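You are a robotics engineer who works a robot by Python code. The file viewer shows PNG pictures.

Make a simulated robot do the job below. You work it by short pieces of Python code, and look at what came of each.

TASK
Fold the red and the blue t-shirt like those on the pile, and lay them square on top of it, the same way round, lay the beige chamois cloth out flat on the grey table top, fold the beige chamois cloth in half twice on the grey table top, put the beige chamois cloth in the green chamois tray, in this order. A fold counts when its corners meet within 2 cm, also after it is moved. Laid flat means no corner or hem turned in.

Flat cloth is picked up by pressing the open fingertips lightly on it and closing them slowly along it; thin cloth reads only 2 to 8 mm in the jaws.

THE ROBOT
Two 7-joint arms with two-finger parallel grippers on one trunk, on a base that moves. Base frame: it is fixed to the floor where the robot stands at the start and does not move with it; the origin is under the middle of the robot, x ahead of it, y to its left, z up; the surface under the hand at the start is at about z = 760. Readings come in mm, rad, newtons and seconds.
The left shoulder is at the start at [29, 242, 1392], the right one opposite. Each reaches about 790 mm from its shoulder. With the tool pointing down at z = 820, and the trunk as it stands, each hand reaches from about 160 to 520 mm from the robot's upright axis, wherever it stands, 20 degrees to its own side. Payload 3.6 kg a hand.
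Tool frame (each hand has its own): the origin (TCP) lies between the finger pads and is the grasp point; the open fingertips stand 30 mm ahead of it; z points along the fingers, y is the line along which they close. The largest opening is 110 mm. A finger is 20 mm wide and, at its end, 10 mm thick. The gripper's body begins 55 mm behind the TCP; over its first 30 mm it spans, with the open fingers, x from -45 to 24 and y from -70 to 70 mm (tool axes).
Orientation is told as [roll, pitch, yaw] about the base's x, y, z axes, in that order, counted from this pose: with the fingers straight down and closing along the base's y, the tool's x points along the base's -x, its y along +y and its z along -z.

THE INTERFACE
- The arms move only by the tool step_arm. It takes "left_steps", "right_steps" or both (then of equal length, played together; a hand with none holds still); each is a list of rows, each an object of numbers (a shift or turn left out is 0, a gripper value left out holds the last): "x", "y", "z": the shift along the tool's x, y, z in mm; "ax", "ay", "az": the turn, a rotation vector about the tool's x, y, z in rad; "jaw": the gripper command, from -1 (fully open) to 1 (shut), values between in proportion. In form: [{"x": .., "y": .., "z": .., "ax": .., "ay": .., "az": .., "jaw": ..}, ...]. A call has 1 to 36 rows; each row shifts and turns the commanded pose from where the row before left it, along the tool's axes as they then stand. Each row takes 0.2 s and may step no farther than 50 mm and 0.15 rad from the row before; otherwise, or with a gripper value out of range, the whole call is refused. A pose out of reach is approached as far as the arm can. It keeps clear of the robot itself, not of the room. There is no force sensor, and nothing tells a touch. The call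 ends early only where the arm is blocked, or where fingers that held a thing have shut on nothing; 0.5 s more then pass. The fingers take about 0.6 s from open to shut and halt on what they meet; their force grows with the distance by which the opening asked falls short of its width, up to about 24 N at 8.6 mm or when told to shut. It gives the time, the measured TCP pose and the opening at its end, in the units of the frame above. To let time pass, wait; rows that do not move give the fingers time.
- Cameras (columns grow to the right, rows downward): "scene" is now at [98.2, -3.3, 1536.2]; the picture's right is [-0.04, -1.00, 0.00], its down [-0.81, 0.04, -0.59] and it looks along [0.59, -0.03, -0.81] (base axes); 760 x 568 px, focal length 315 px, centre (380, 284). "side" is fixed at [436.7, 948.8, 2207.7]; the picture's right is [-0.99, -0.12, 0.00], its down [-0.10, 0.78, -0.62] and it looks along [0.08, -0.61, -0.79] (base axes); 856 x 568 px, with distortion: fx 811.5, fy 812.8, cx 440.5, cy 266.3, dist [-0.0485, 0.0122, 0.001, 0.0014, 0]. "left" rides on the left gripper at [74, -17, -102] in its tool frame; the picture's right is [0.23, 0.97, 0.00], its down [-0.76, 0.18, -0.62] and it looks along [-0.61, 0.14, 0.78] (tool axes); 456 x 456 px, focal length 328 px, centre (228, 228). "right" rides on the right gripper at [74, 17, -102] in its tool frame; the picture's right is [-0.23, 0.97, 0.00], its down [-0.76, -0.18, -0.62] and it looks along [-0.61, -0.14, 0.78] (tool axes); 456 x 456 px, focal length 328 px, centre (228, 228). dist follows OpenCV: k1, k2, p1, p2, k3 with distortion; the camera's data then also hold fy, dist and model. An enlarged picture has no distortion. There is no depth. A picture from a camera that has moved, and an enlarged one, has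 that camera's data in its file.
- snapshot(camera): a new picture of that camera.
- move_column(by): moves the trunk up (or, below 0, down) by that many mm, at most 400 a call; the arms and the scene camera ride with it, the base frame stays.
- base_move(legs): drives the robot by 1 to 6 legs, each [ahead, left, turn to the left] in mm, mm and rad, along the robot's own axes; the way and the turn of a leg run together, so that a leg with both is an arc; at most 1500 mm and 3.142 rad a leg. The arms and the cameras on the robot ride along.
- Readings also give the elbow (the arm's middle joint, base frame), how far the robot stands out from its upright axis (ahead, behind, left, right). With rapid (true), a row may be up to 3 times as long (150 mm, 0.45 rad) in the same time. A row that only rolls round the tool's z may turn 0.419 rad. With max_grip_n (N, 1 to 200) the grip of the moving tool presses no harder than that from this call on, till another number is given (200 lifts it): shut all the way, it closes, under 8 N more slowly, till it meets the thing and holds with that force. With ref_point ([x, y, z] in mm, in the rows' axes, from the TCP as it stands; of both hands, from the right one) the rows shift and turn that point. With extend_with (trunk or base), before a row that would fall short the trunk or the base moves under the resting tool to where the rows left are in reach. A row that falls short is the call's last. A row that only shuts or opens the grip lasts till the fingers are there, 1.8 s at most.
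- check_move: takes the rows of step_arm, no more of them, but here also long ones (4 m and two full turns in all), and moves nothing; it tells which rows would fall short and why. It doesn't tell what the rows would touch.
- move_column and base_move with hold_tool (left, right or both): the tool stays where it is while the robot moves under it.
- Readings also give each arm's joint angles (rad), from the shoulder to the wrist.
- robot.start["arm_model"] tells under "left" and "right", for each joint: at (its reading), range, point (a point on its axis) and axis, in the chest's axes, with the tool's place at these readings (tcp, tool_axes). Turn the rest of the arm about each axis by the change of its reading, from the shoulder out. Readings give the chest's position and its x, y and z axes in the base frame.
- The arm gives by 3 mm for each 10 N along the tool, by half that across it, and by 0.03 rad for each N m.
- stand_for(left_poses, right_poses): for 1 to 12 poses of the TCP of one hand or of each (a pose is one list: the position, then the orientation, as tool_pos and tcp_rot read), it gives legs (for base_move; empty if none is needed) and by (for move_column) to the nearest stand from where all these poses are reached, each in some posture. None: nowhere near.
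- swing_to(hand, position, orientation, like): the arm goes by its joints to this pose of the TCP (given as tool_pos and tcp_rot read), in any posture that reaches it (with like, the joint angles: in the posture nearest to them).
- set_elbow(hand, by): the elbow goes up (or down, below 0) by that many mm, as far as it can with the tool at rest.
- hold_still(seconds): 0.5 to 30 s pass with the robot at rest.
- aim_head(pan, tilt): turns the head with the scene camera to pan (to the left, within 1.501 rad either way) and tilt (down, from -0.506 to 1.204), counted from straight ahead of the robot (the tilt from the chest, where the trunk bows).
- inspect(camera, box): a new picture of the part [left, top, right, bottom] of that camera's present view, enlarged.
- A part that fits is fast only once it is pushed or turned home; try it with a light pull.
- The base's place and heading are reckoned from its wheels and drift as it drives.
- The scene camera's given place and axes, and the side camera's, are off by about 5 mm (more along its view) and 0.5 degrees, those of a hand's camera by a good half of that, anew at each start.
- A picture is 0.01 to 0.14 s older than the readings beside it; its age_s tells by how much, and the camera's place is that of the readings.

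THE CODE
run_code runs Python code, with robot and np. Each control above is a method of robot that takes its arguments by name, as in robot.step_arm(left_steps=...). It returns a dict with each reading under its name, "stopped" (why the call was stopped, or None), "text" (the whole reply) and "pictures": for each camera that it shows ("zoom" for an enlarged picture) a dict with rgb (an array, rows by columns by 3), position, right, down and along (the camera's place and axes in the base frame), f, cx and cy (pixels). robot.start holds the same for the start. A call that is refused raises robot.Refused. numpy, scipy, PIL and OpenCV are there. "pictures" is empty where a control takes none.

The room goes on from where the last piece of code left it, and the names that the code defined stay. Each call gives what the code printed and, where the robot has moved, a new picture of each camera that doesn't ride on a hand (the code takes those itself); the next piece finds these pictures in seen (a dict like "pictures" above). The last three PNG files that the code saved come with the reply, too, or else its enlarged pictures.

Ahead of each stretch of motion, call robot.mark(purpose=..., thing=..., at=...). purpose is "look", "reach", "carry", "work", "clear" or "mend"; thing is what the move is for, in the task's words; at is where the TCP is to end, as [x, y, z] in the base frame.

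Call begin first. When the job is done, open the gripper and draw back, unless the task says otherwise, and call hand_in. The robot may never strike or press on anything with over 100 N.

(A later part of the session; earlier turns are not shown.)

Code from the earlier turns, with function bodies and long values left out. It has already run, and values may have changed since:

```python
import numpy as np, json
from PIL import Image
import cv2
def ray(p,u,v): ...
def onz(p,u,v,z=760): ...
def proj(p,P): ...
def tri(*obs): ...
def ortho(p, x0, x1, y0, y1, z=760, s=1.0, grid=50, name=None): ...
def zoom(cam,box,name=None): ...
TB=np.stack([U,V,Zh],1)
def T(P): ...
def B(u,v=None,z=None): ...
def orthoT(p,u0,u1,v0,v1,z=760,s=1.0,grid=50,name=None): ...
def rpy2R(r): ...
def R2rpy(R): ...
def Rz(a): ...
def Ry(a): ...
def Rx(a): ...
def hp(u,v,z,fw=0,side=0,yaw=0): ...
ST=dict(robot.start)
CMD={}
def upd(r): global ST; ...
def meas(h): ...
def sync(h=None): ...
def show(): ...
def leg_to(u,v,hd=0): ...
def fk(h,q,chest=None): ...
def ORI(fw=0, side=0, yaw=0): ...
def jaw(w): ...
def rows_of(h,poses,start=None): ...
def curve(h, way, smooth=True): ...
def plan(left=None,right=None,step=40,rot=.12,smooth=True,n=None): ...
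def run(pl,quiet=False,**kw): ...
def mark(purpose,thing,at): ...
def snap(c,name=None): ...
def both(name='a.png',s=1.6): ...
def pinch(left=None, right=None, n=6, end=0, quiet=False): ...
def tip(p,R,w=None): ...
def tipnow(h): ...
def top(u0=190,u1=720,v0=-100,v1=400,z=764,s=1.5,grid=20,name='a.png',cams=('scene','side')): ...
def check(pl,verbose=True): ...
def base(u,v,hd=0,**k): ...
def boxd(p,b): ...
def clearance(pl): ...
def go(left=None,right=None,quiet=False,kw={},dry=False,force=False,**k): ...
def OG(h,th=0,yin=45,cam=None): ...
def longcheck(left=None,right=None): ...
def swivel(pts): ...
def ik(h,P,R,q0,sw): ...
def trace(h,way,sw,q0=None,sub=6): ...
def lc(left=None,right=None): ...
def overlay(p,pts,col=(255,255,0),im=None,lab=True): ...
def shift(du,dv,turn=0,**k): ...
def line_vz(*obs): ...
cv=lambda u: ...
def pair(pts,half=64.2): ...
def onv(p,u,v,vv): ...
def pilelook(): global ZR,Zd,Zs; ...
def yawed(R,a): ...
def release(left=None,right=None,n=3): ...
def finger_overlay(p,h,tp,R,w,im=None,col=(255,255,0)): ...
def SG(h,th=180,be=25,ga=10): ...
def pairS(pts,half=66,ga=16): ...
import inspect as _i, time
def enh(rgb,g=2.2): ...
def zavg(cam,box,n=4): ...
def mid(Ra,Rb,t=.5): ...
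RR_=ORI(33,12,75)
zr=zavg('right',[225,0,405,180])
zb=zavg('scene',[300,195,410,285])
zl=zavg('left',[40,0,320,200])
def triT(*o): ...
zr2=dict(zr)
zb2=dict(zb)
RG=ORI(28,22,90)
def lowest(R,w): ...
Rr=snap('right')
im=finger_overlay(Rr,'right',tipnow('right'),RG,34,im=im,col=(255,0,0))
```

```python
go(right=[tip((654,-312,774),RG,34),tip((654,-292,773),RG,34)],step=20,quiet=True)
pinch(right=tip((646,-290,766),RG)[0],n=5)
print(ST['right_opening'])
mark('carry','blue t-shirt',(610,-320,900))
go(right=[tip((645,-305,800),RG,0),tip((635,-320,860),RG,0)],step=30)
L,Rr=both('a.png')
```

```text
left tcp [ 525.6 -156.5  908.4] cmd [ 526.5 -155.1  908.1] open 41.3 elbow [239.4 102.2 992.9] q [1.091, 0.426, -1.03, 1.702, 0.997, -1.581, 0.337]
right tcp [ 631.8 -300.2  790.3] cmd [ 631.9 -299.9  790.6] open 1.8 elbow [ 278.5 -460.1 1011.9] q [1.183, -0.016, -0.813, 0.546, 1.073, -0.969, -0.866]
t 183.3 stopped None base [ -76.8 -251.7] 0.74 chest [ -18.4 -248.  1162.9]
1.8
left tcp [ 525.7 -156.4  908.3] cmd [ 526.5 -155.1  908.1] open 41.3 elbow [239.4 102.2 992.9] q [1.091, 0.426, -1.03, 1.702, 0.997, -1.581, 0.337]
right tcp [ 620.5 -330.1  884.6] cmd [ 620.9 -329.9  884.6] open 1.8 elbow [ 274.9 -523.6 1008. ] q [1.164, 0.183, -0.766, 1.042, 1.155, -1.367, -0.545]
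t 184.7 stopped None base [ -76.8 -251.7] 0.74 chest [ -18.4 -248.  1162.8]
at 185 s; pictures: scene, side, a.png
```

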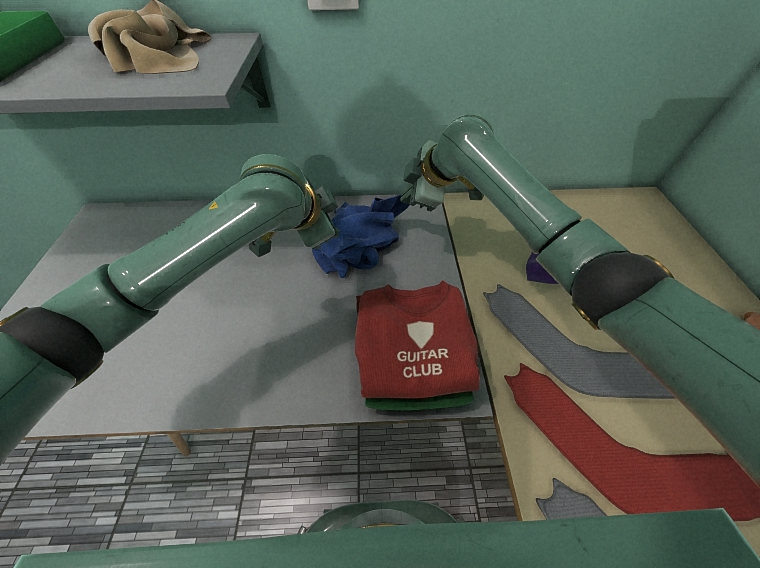

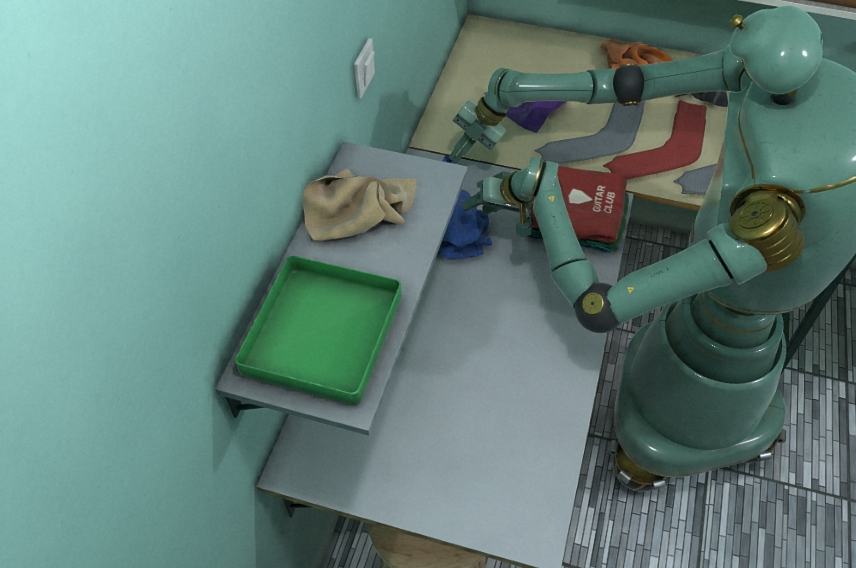

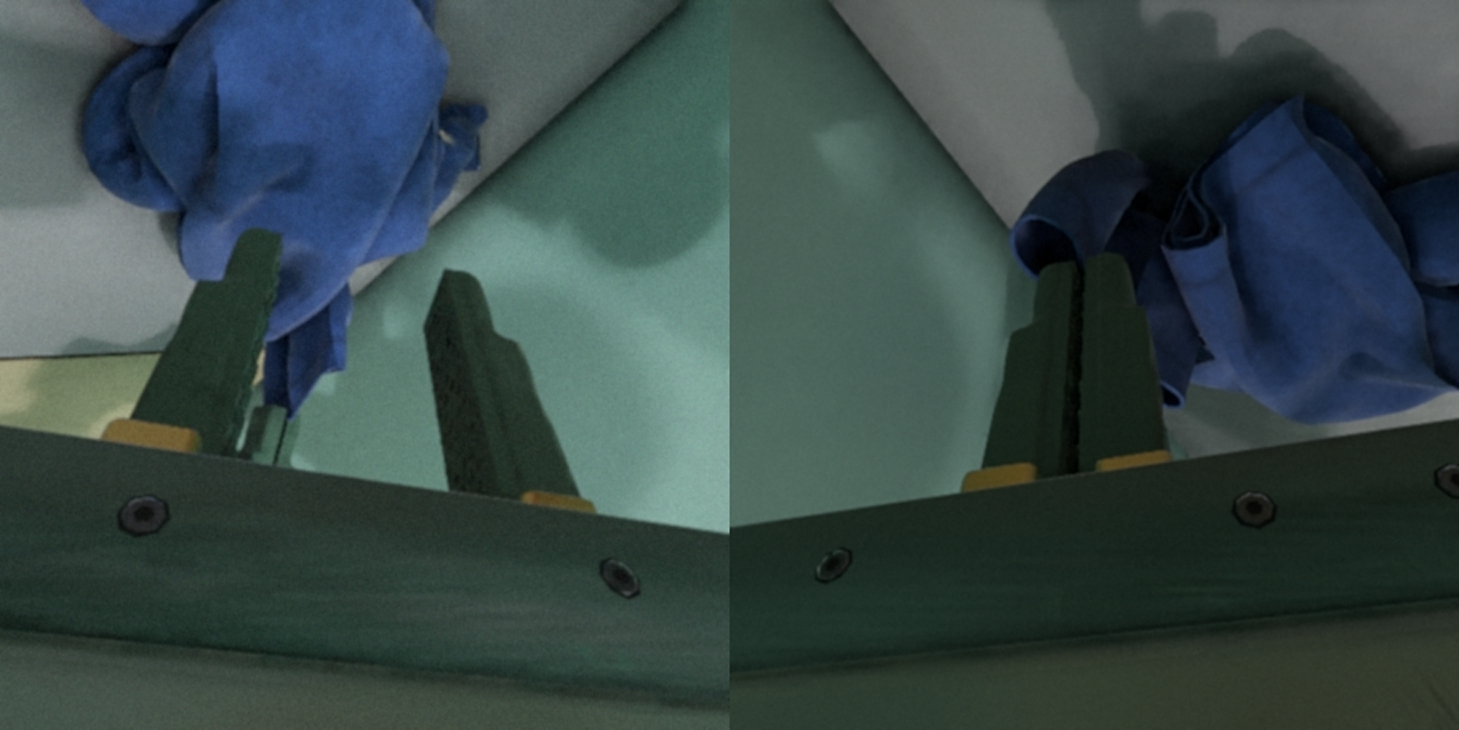

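```python
Rw=[tip((622,-305,1000),ORI(34,22,90)),tip((600,-280,1200),ORI(45,22,90)),tip((565,-262,1410),ORI(58,22,90))]
Lw=[tip((500,-110,915),ORI(45,-18,-70),40),tip((440,-80,970),ORI(55,-25,-70),40),tip((400,-70,1020),ORI(62,-32,-70),40)]
go(left=Lw,right=Rw,dry=True)
trace('right',Rw,swivel(fk('right',ST['right_joint angles'])[2]));trace('left',Lw,swivel(fk('left',ST['left_joint angles'])[2]));
```

```text
clearance {'left': {'shelf': 67, 'table': 154, 'wall': 250}, 'right': {'shelf': 202, 'table': 168, 'wall': 130}}
check(14 rows): left hand would fall short: row 12, 13, 14 (row 12: joint 4 at its end (1 is at the shoulder); short by 12.0 mm and 0.035 rad; the last pose is in reach with the trunk moved by 50.0 mm; with extend_with the robot looks for a place from which the rows are in reach)
0 [ 1.29  0.21 -0.73  1.33  1.23 -1.68 -0.23] 0 [ 291.9 -532.6 1044.6]
1 [ 1.61  0.1  -0.66  1.37  1.33 -2.02  0.06] 0 [ 316.3 -500.3 1141.6]
2 [ 2.05 -0.1  -0.53  1.04  1.23 -2.12  0.05] 0 [ 289.7 -440.7 1278. ]
0 [ 0.91  0.65 -0.89  2.04  0.92 -1.54  0.4 ] 0 [187.3 166.1 979.1]
1 [ 0.7   0.81 -0.7   2.4   0.79 -1.54  0.56] 0 [131.2 207.6 973.4]
2 [ 0.61  0.87 -0.59  2.61  0.74 -1.6   0.73] 0 [107.3 223.1 976.2]
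at 186 s; pictures: scene, side
```

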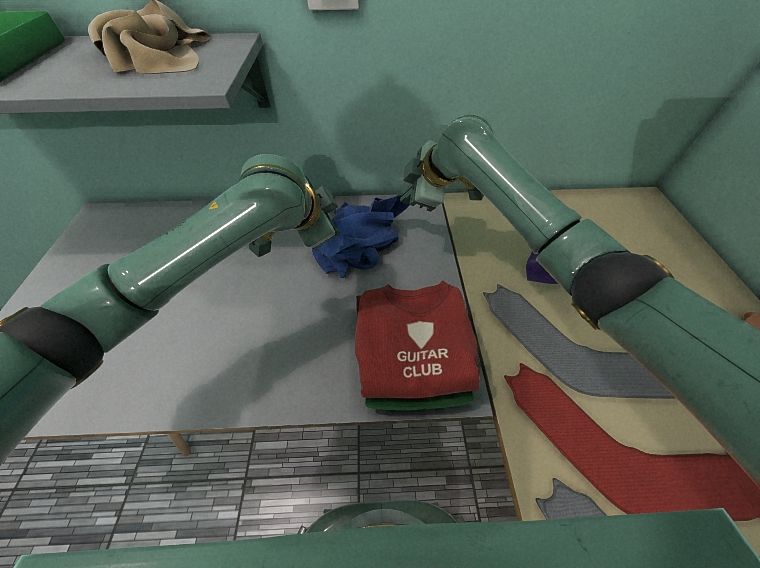

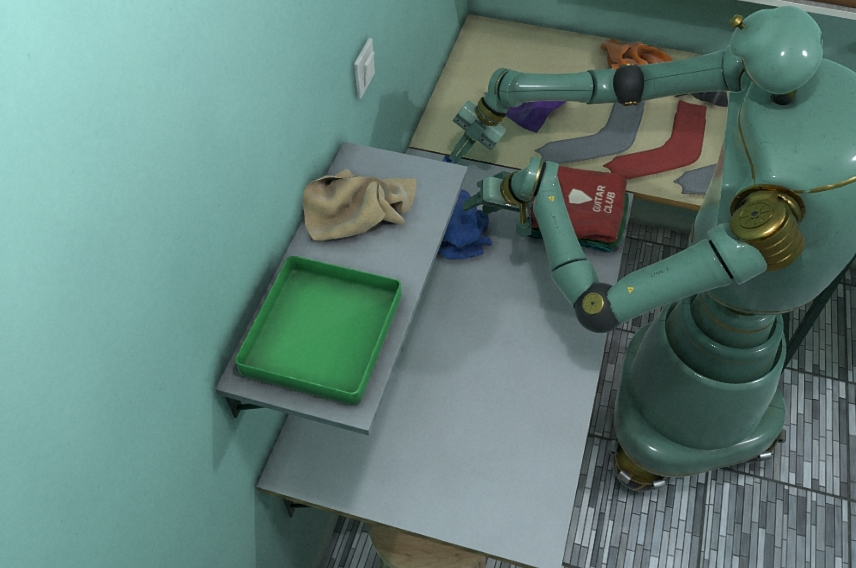

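```python
Lw=[tip((505,-115,905),ORI(40,-22,-70),40),tip((465,-85,950),ORI(42,-34,-70),40),tip((440,-65,990),ORI(42,-45,-70),40)]
mark('carry','blue t-shirt',(540,-268,1425))
go(left=Lw,right=Rw,step=40)
r=upd(robot.aim_head(pan=0.0,tilt=0.3))
both('a.png');
```

```text
left tcp [ 418.8  -50.6 1005.7] cmd [ 419.9  -49.2 1005.8] open 41.3 elbow [ 106.1  260.9 1037.1] q [0.763, 1.072, -0.644, 2.285, 1.206, -1.012, 0.396]
right tcp [ 540.2 -268.2 1424.8] cmd [ 539.6 -268.  1424.7] open 1.8 elbow [ 285.5 -461.4 1292.1] q [2.105, -0.021, -0.7, 1.035, 1.361, -2.037, 0.079]
t 189.9 stopped None base [ -76.8 -251.7] 0.74 chest [ -18.9 -247.8 1163.6]
at 192 s; pictures: scene, side, a.png
```

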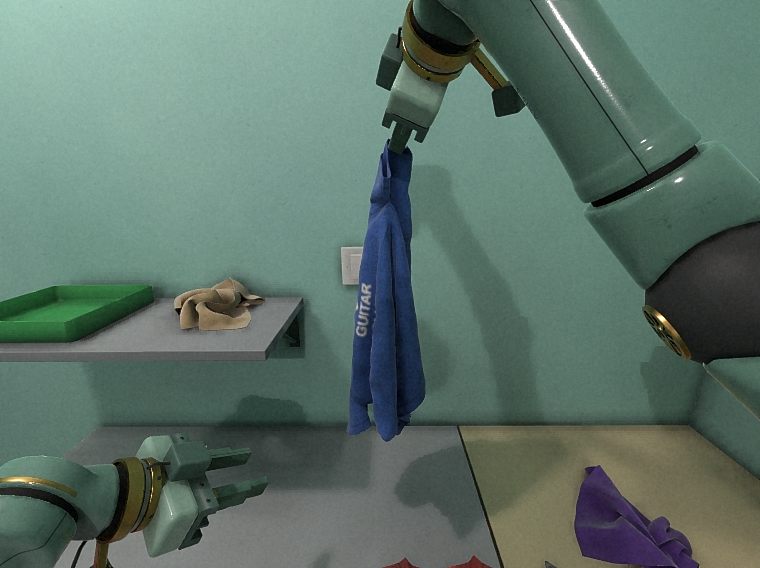

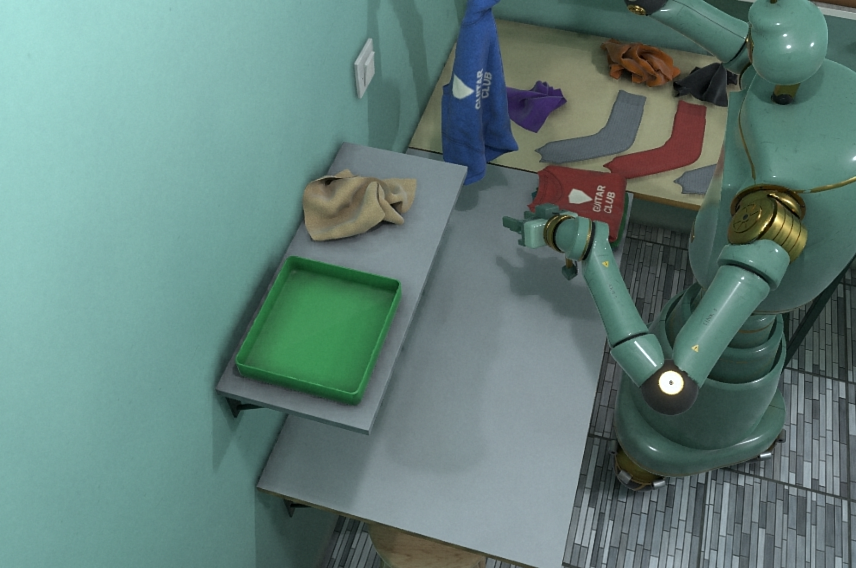

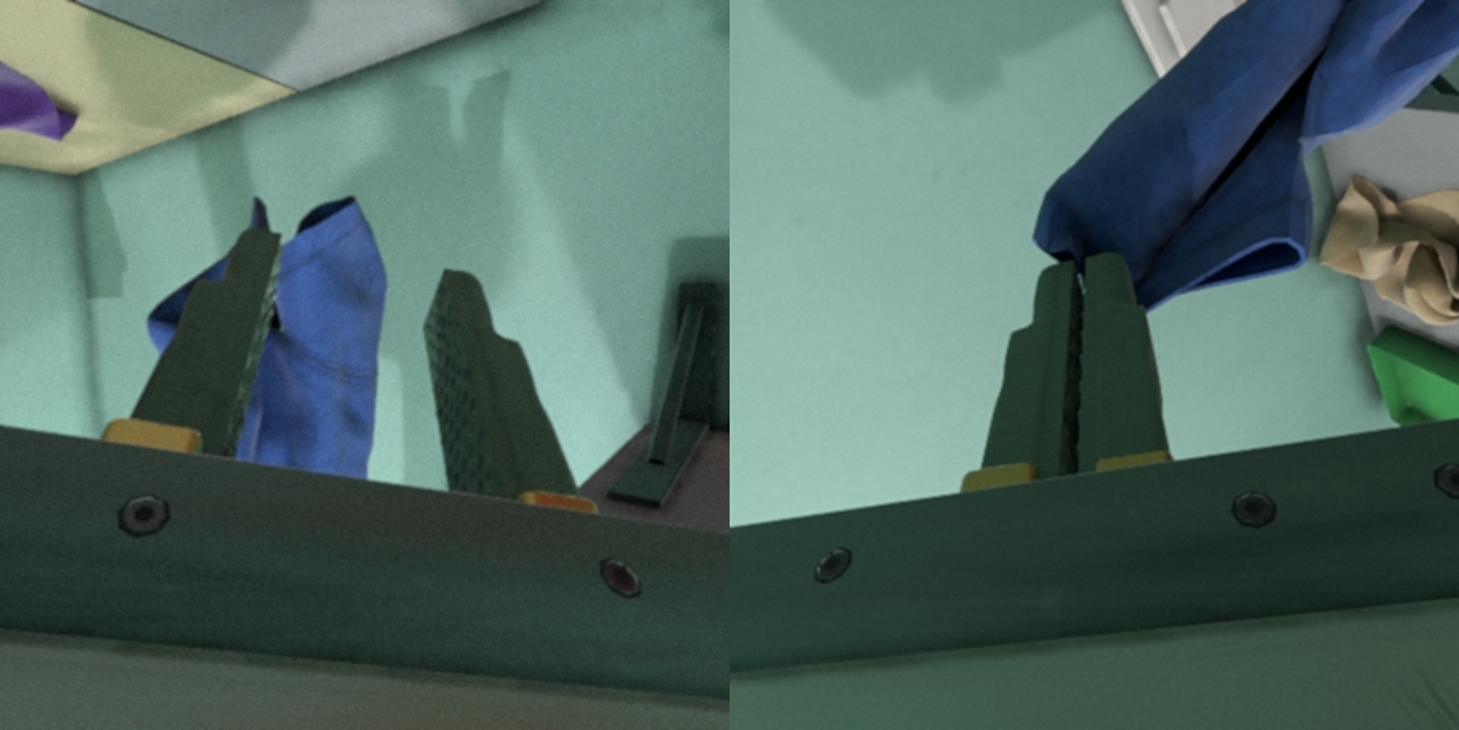

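```python
s1=zavg('scene',[300,125,490,295],2);s2=zavg('scene',[300,280,490,450],2)
print(s1['rgb'].shape)
Image.fromarray(np.vstack([enh(s1['rgb'],1.7),enh(s2['rgb'],1.7)])).save('a.png')
d1=zavg('side',[380,0,580,200],2);print(d1['rgb'].shape)
Image.fromarray(cv2.resize(enh(d1['rgb'],1.7),None,fx=1.6,fy=1.6,interpolation=cv2.INTER_CUBIC)).save('b.png')
zl=zavg('left',[70,105,270,305]);zr=zavg('right',[170,0,456,230])
Image.fromarray(cv2.resize(np.hstack([enh(zl['rgb'],1.7),enh(zr['rgb'],2.2)]),None,fx=1.6,fy=1.6,interpolation=cv2.INTER_CUBIC)).save('c.png')
```

```text
(568, 760, 3)
(569, 856, 3)
at 192 s; pictures: a.png, b.png, c.png
```

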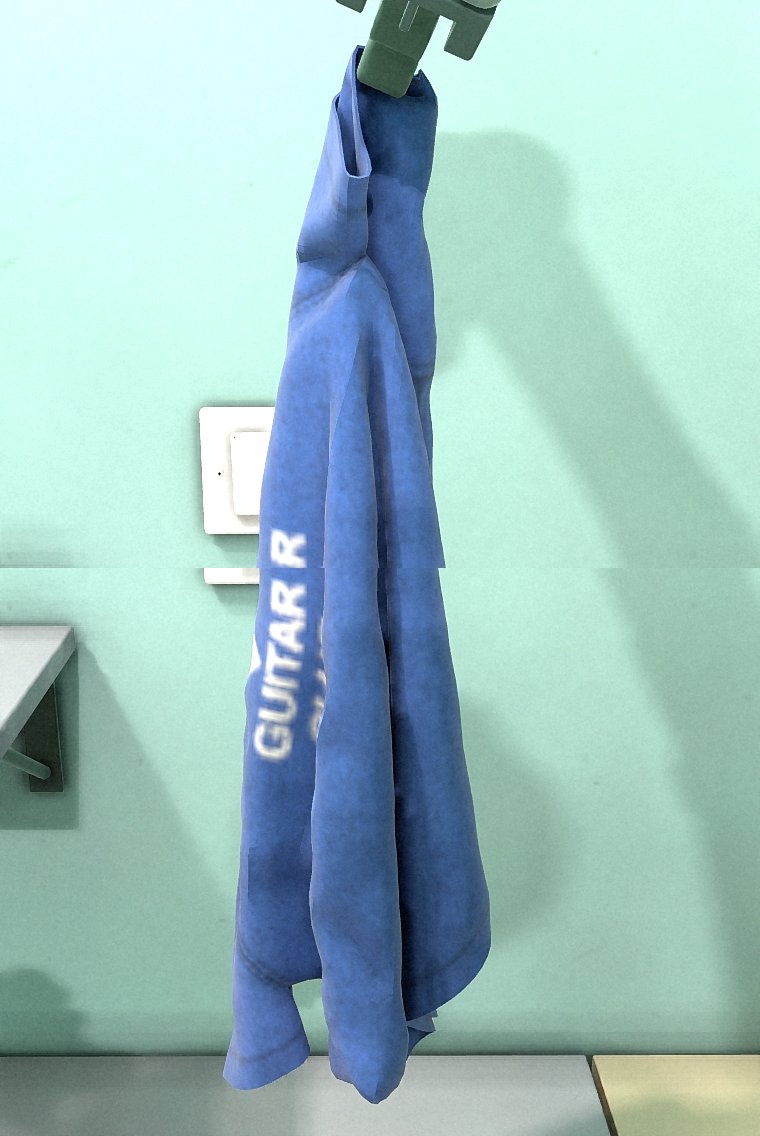

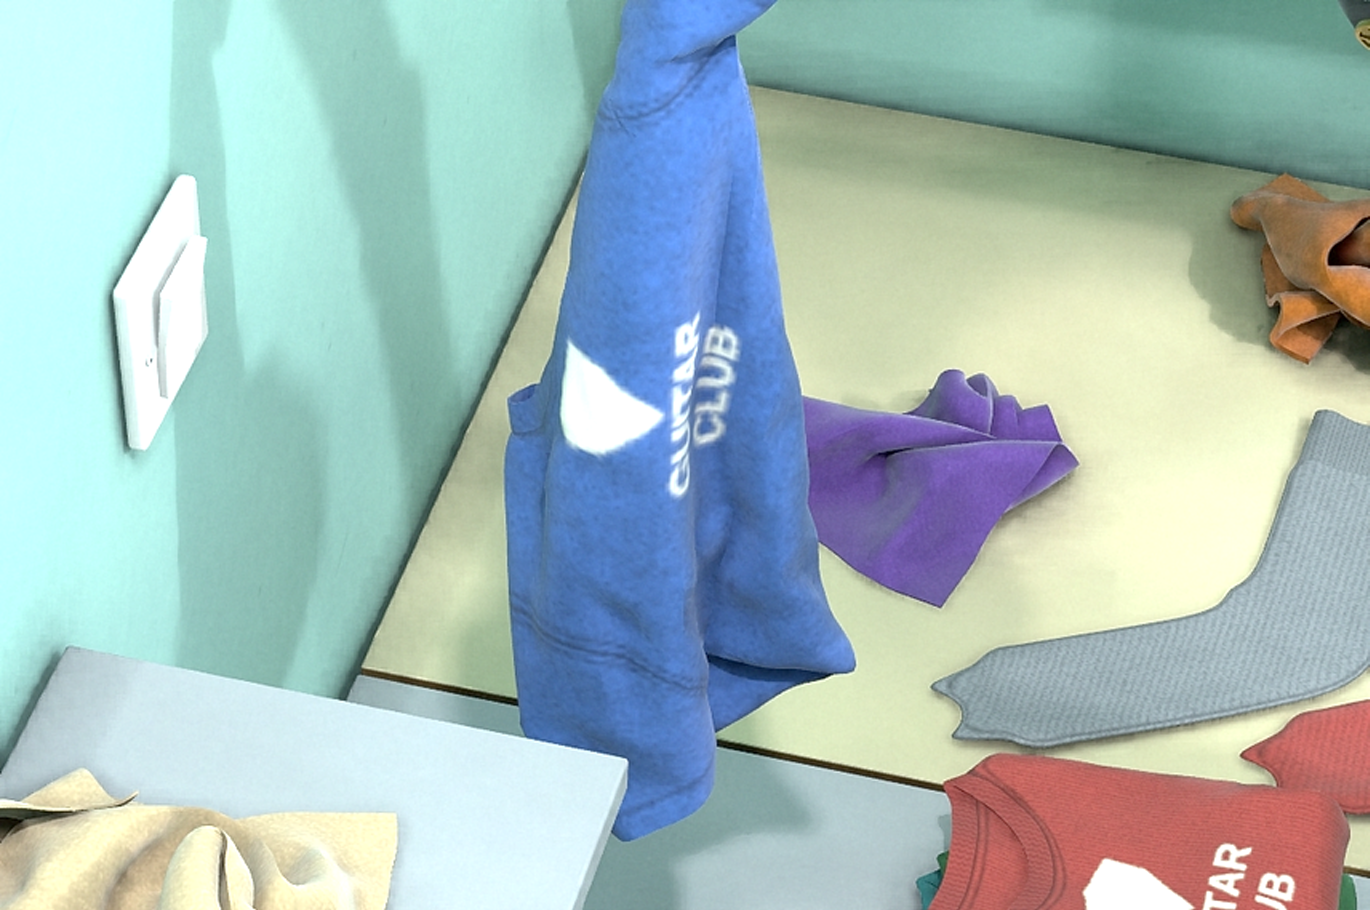

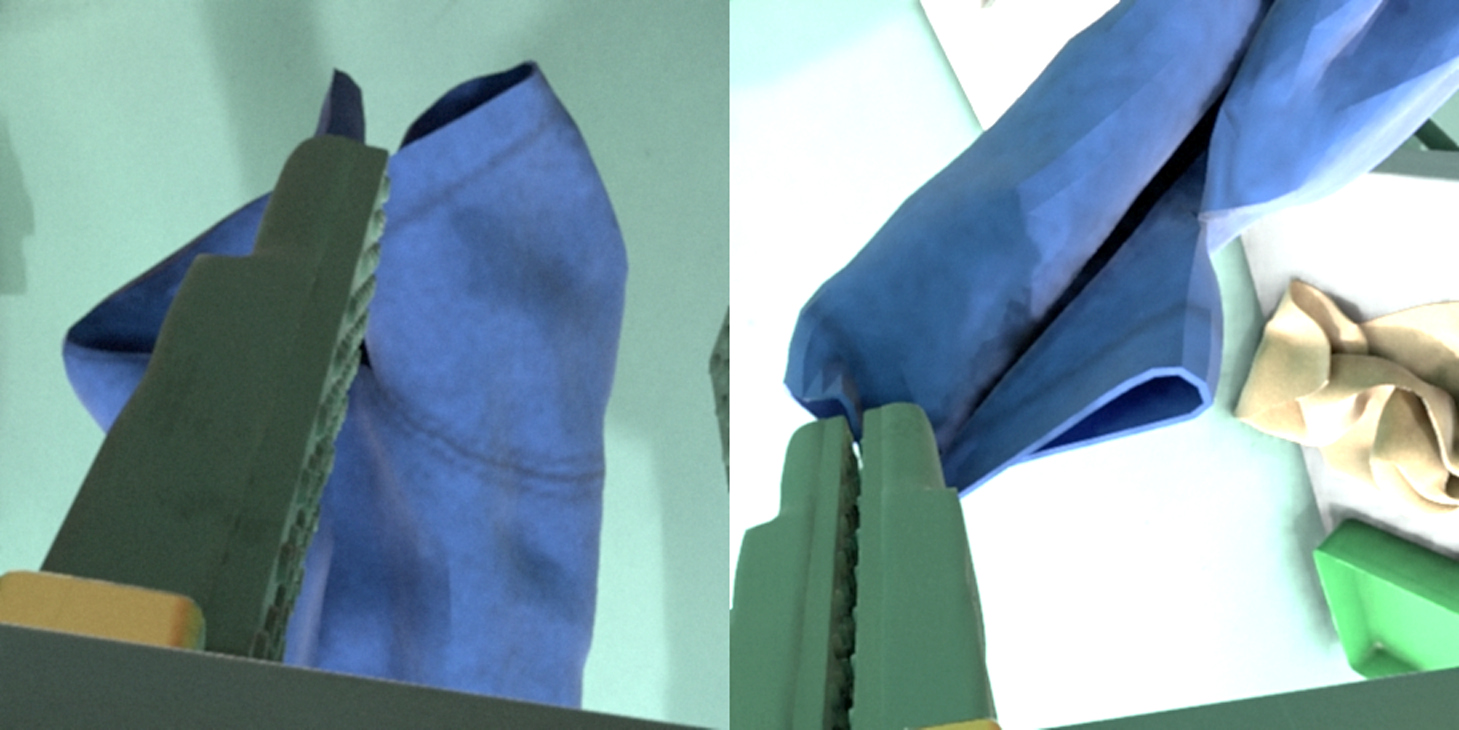

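```python
s3=zavg('scene',[335,370,445,452],3)
Image.fromarray(cv2.resize(enh(s3['rgb'],2.0),None,fx=1.5,fy=1.5,interpolation=cv2.INTER_CUBIC)).save('a.png')
print('fold tip',triT((s2,375,1100-568),(d1,855/1.6,665/1.6),(zl,65/1.6,345/1.6)))
print('sleeve up tip',triT((s2,225,1082-568),(zl,535/1.6,62/1.6)),triT((s2,310,1062-568),(zl,535/1.6,62/1.6)))
print('tip',triT((s2,437,1015-568),(zl,335/1.6,70/1.6)),triT((s2,435,1032-568),(zl,335/1.6,70/1.6)))
print(zl['position']@TB,s2['position']@TB)
zl2=zavg('left',[130,110,250,230])
Image.fromarray(cv2.resize(enh(zl2['rgb'],2.2),None,fx=1.6,fy=1.6,interpolation=cv2.INTER_CUBIC)).save('b.png')
```

```text
fold tip (array([ 476.9, -264.3, 1006.6]), [2.1, 3.3, 3.0])
sleeve up tip (array([ 570.9, -184.6,  930.9]), [0.4, 0.4]) (array([ 612.7, -226.5,  914.9]), [7.0, 7.0])
tip (array([ 620.5, -309.5,  919.5]), [12.1, 12.1]) (array([ 614.2, -306.3,  917.7]), [8.0, 8.0])
[319.49706828  28.17220902 994.6       ] [ 105.59289358 -246.62425028 1361.3       ]
at 192 s; pictures: a.png, b.png
```

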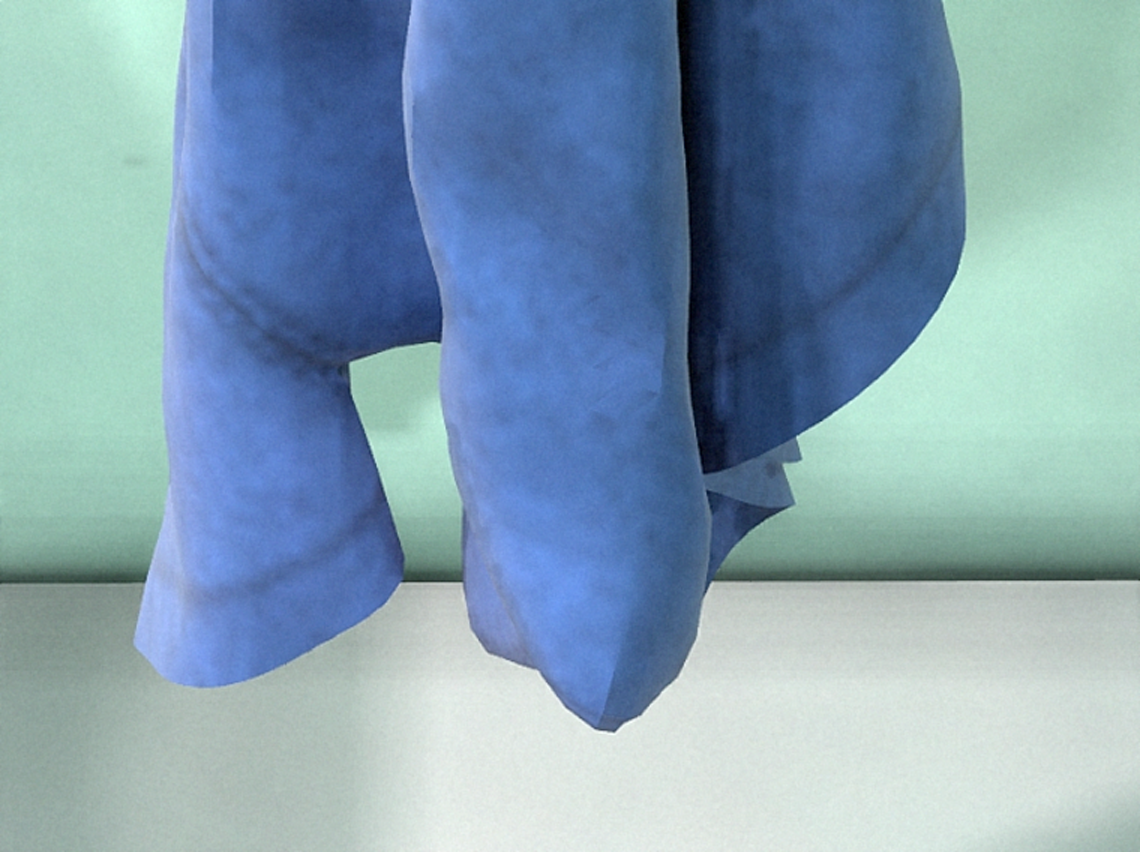

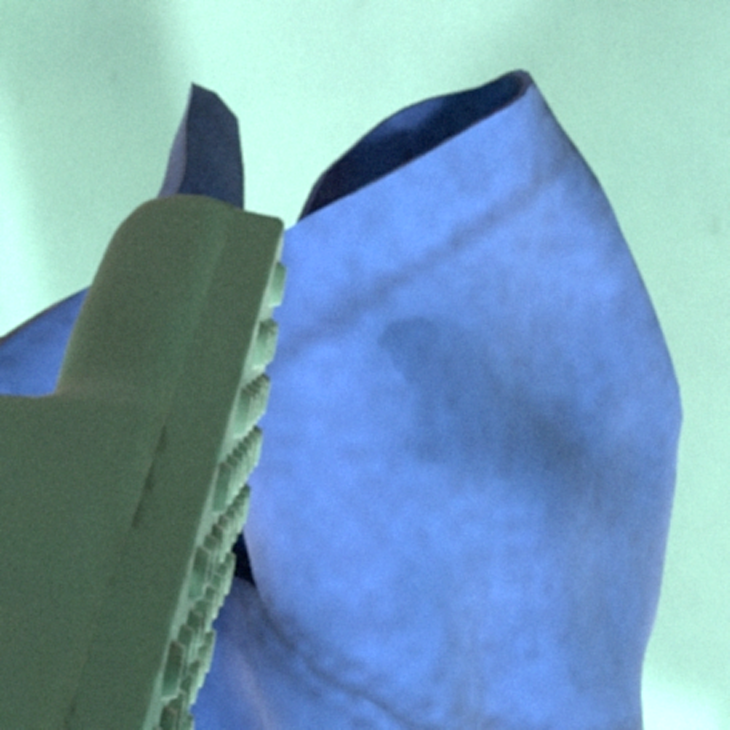

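```python
def epi(pa,xy,pb,im,rng=(200,700),sc=1,col=(255,255,0),step=20):
    o,d=ray(pa,*xy)
    for t in np.arange(rng[0],rng[1],step):
        P=o+d*t;q=proj(pb,P)[0]*sc
        if abs(q).max()<5000:
            cv2.circle(im,(int(q[0]),int(q[1])),2,col,-1);cv2.putText(im,'%d,%d,%d'%tuple(T(P)),(int(q[0])+3,int(q[1])+4),0,.35,col,1)
    return im
im=cv2.resize(enh(s3['rgb'],2.0),None,fx=1.5,fy=1.5,interpolation=cv2.INTER_CUBIC)
epi(zl2,(192/1.6,85/1.6),s3,im,(300,520),1.5,(255,0,0));Image.fromarray(im).save('a.png')
d2=zavg('side',[420,110,540,210],2);im=cv2.resize(enh(d2['rgb'],1.7),None,fx=1.5,fy=1.5,interpolation=cv2.INTER_CUBIC)
epi(zl2,(192/1.6,85/1.6),d2,im,(300,520),1.5,(255,0,0));epi(s3,(795/1.5,505/1.5),d2,im,(560,760),1.5,(255,255,0));Image.fromarray(im).save('b.png')
```

```text
at 192 s; pictures: a.png, b.png
```

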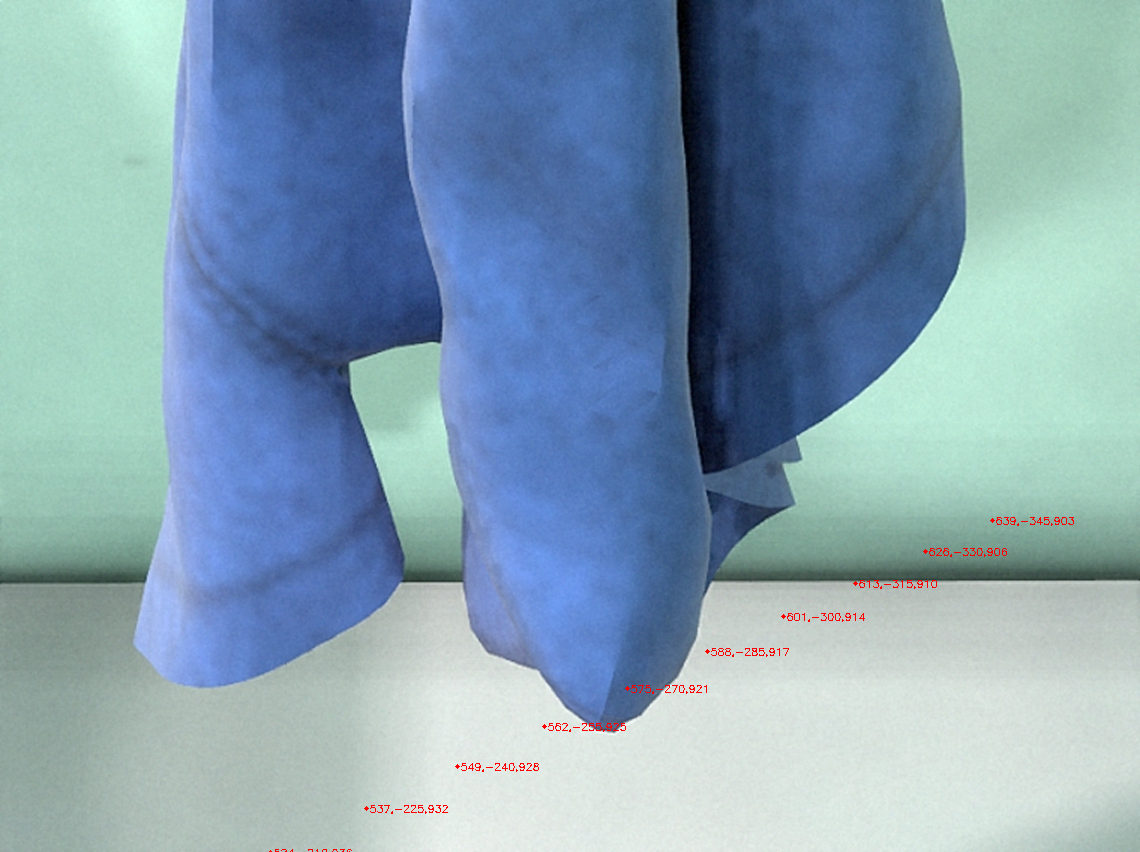

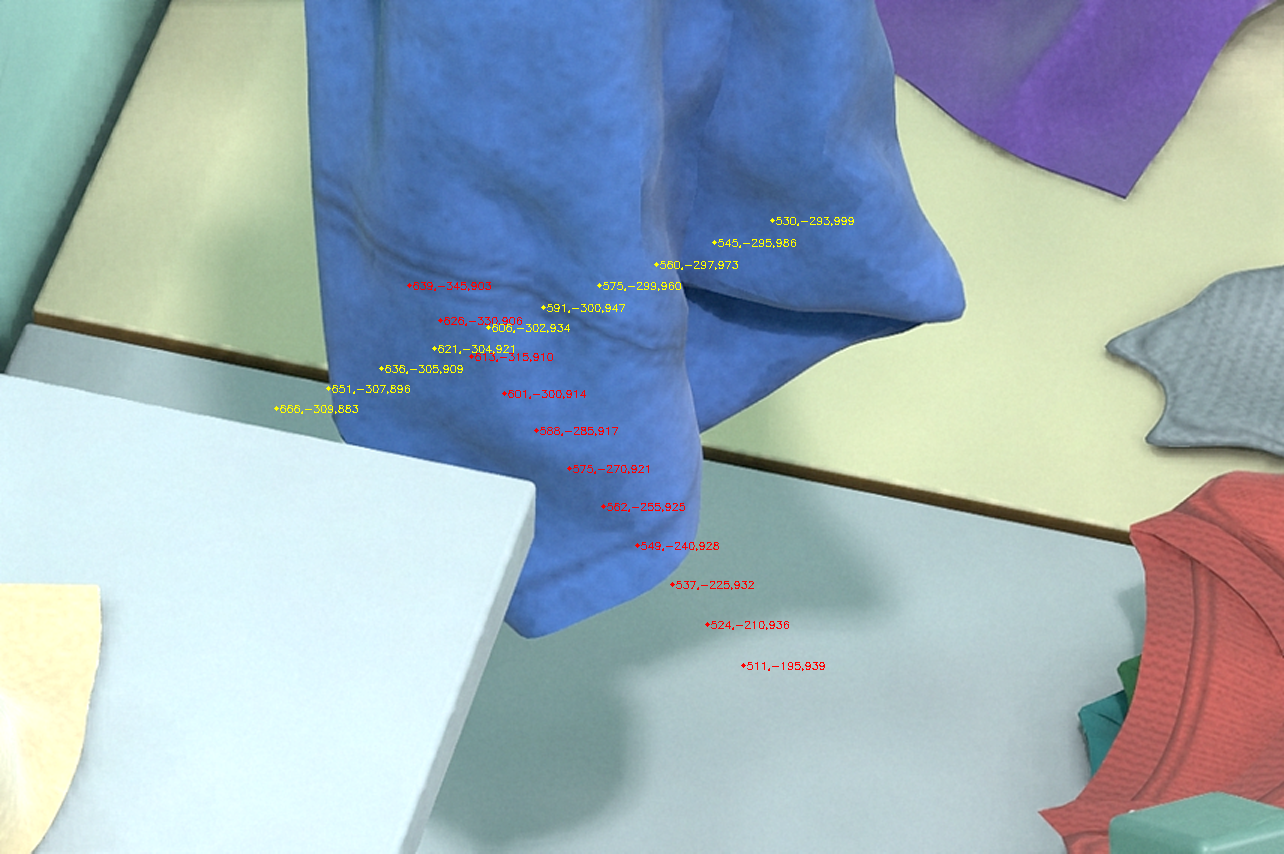

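```python
mark('carry','blue t-shirt',(400,115,1425))
r=upd(robot.base_move(legs=[[-143,105,0],[0,277,-0.012]]));sync();print(r['stopped']);show()
both('a.png');
```

```text
None
left tcp [ 276.9  321.8 1005.8] cmd [ 276.9  321.8 1005.8] open 41.3 elbow [ -31.5  639.6 1037. ] q [0.763, 1.072, -0.644, 2.285, 1.206, -1.012, 0.396]
right tcp [ 394.9  101.  1424.3] cmd [ 394.9  101.  1424.3] open 1.8 elbow [ 136.5  -86.3 1292. ] q [2.103, -0.019, -0.7, 1.037, 1.36, -2.035, 0.077]
t 196.1 stopped None base [-224.4  131. ] -0.4 chest [-164.4  132.  1163.6]
at 196 s; pictures: scene, side, a.png
```

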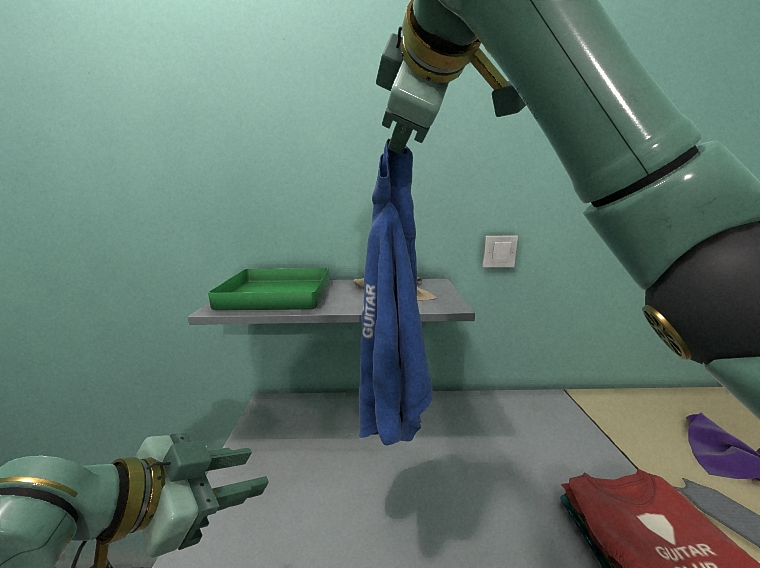

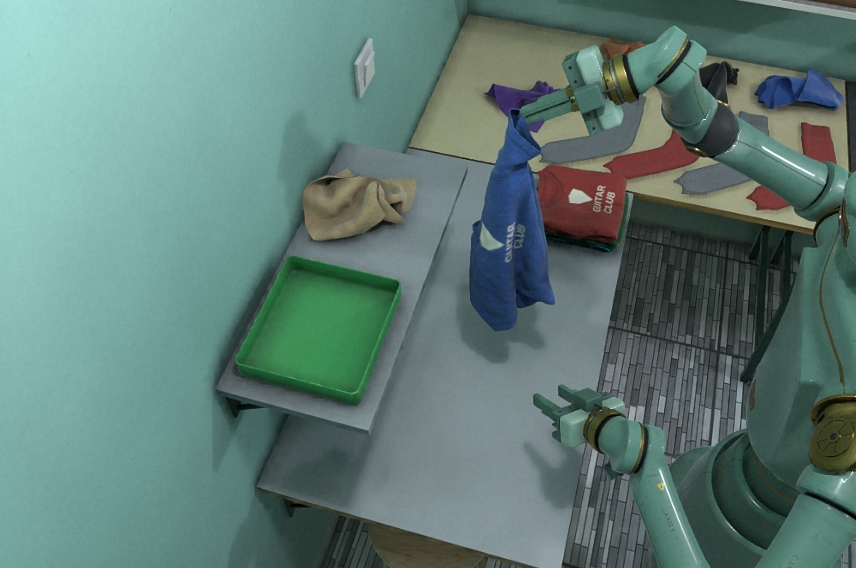

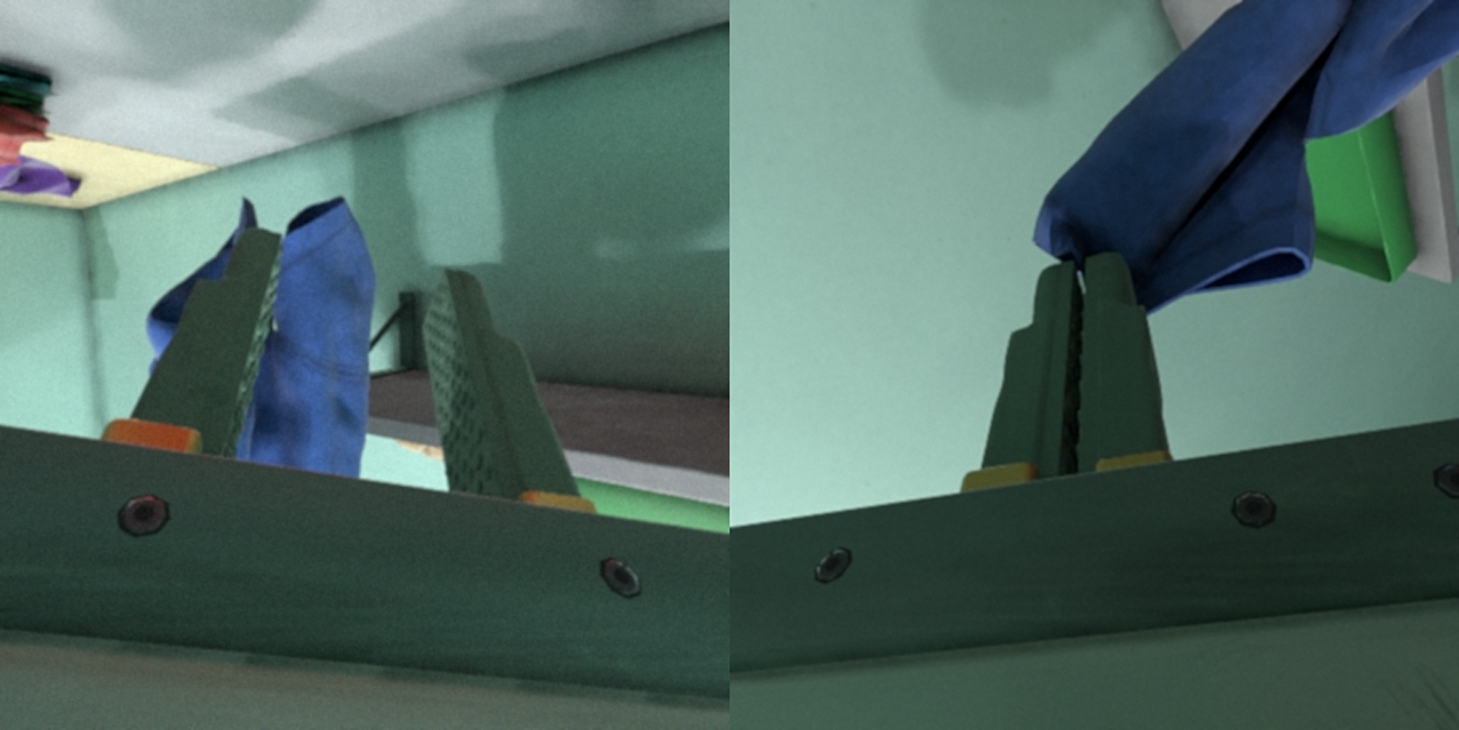

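```python
def HZ(az,pitch=0,roll=0):
    # level hand: fingers along azimuth az, pitched up; roll 0 = camera below
    a,p=np.radians([az,pitch]);z=np.array([np.cos(a)*np.cos(p),np.sin(a)*np.cos(p),np.sin(p)]);x=np.array([np.cos(a)*np.sin(p),np.sin(a)*np.sin(p),-np.cos(p)])
    return TB@np.stack([x,np.cross(z,x),z],1)@Rz(roll)
print((CMD['left'][1].T@TB).round(2), tipnow('right'))
RL1=HZ(-40,15)
Lw=[tip((325,175,940),RL1,56)];Rw=[tip((400,108,1470),CMD['right'][1])]
trace('left',Lw,swivel(fk('left',ST['left_joint angles'])[2]))
go(left=Lw,right=Rw,dry=True);
```

```text
[[-0.24  0.51 -0.83]
 [ 0.71  0.67  0.21]
 [ 0.66 -0.54 -0.52]] [ 420.4  106.6 1409.5]
0 [ 0.77  0.69 -1.27  1.81 -1.46 -0.67  2.57] 0 [ 11.3 548.7 952.4]
clearance {'left': {'shelf': 239, 'table': 39, 'wall': 476}, 'right': {'shelf': 355, 'table': 637, 'wall': 398}}
check(8 rows): every row is in reach
at 200 s; pictures: scene, side
```

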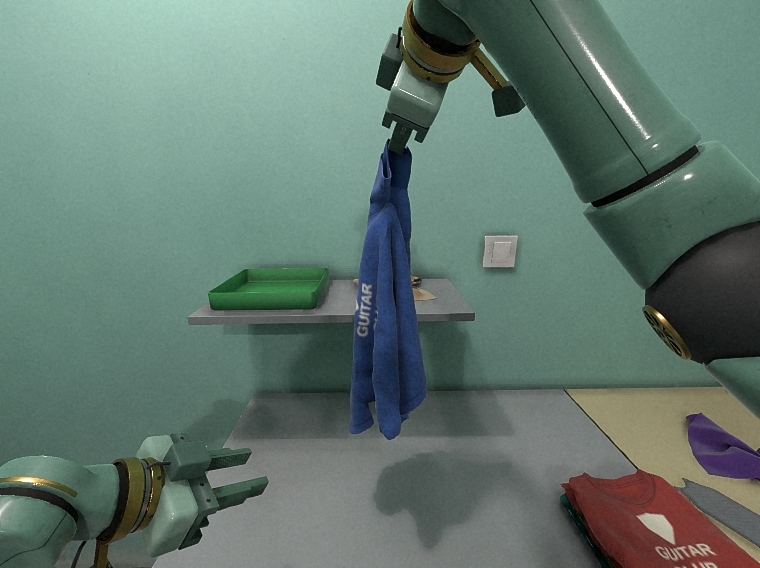

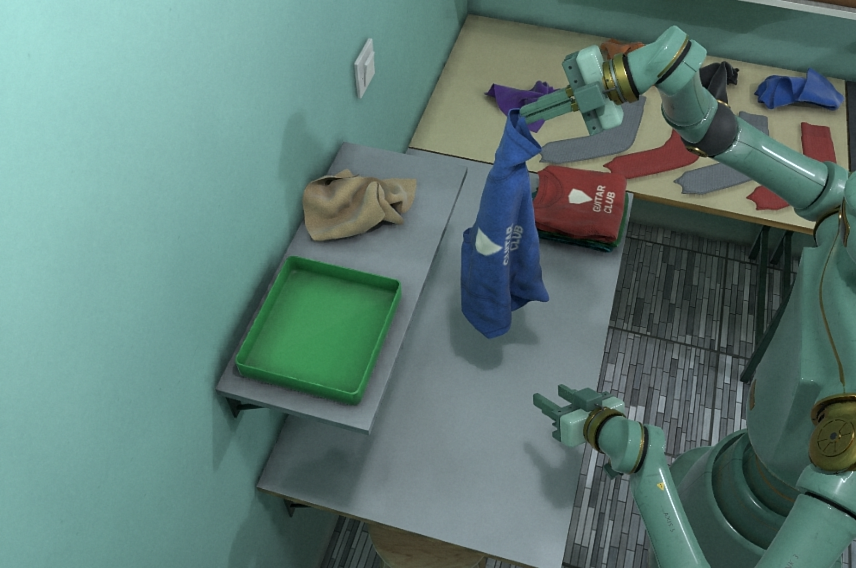

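```python
mark('reach','blue t-shirt',(395,115,972))
go(left=Lw,right=Rw)
time.sleep(2.5)
L=snap('left');Image.fromarray(cv2.resize(enh(L['rgb'],1.6),None,fx=2.2,fy=2.2,interpolation=cv2.INTER_CUBIC)).save('a.png')
s3=zavg('scene',[325,330,465,435],2)
Image.fromarray(cv2.resize(enh(s3['rgb'],2.0),None,fx=1.5,fy=1.5,interpolation=cv2.INTER_CUBIC)).save('b.png')
```

```text
left tcp [302.9 194.5 931.8] cmd [302.8 193.6 932.2] open 54.2 elbow [-69.1 487.2 878. ] q [0.347, 0.426, -0.646, 1.806, 0.344, 0.178, 0.012]
right tcp [ 373.7  103.3 1483.9] cmd [ 374.5  102.4 1484.8] open 1.8 elbow [ 103.4  -62.3 1342.8] q [2.299, -0.098, -0.658, 0.771, 1.374, -2.023, -0.019]
t 201.7 stopped None base [-224.4  131.1] -0.4 chest [-164.4  132.9 1163.6]
at 202 s; pictures: scene, side, a.png, b.png
```

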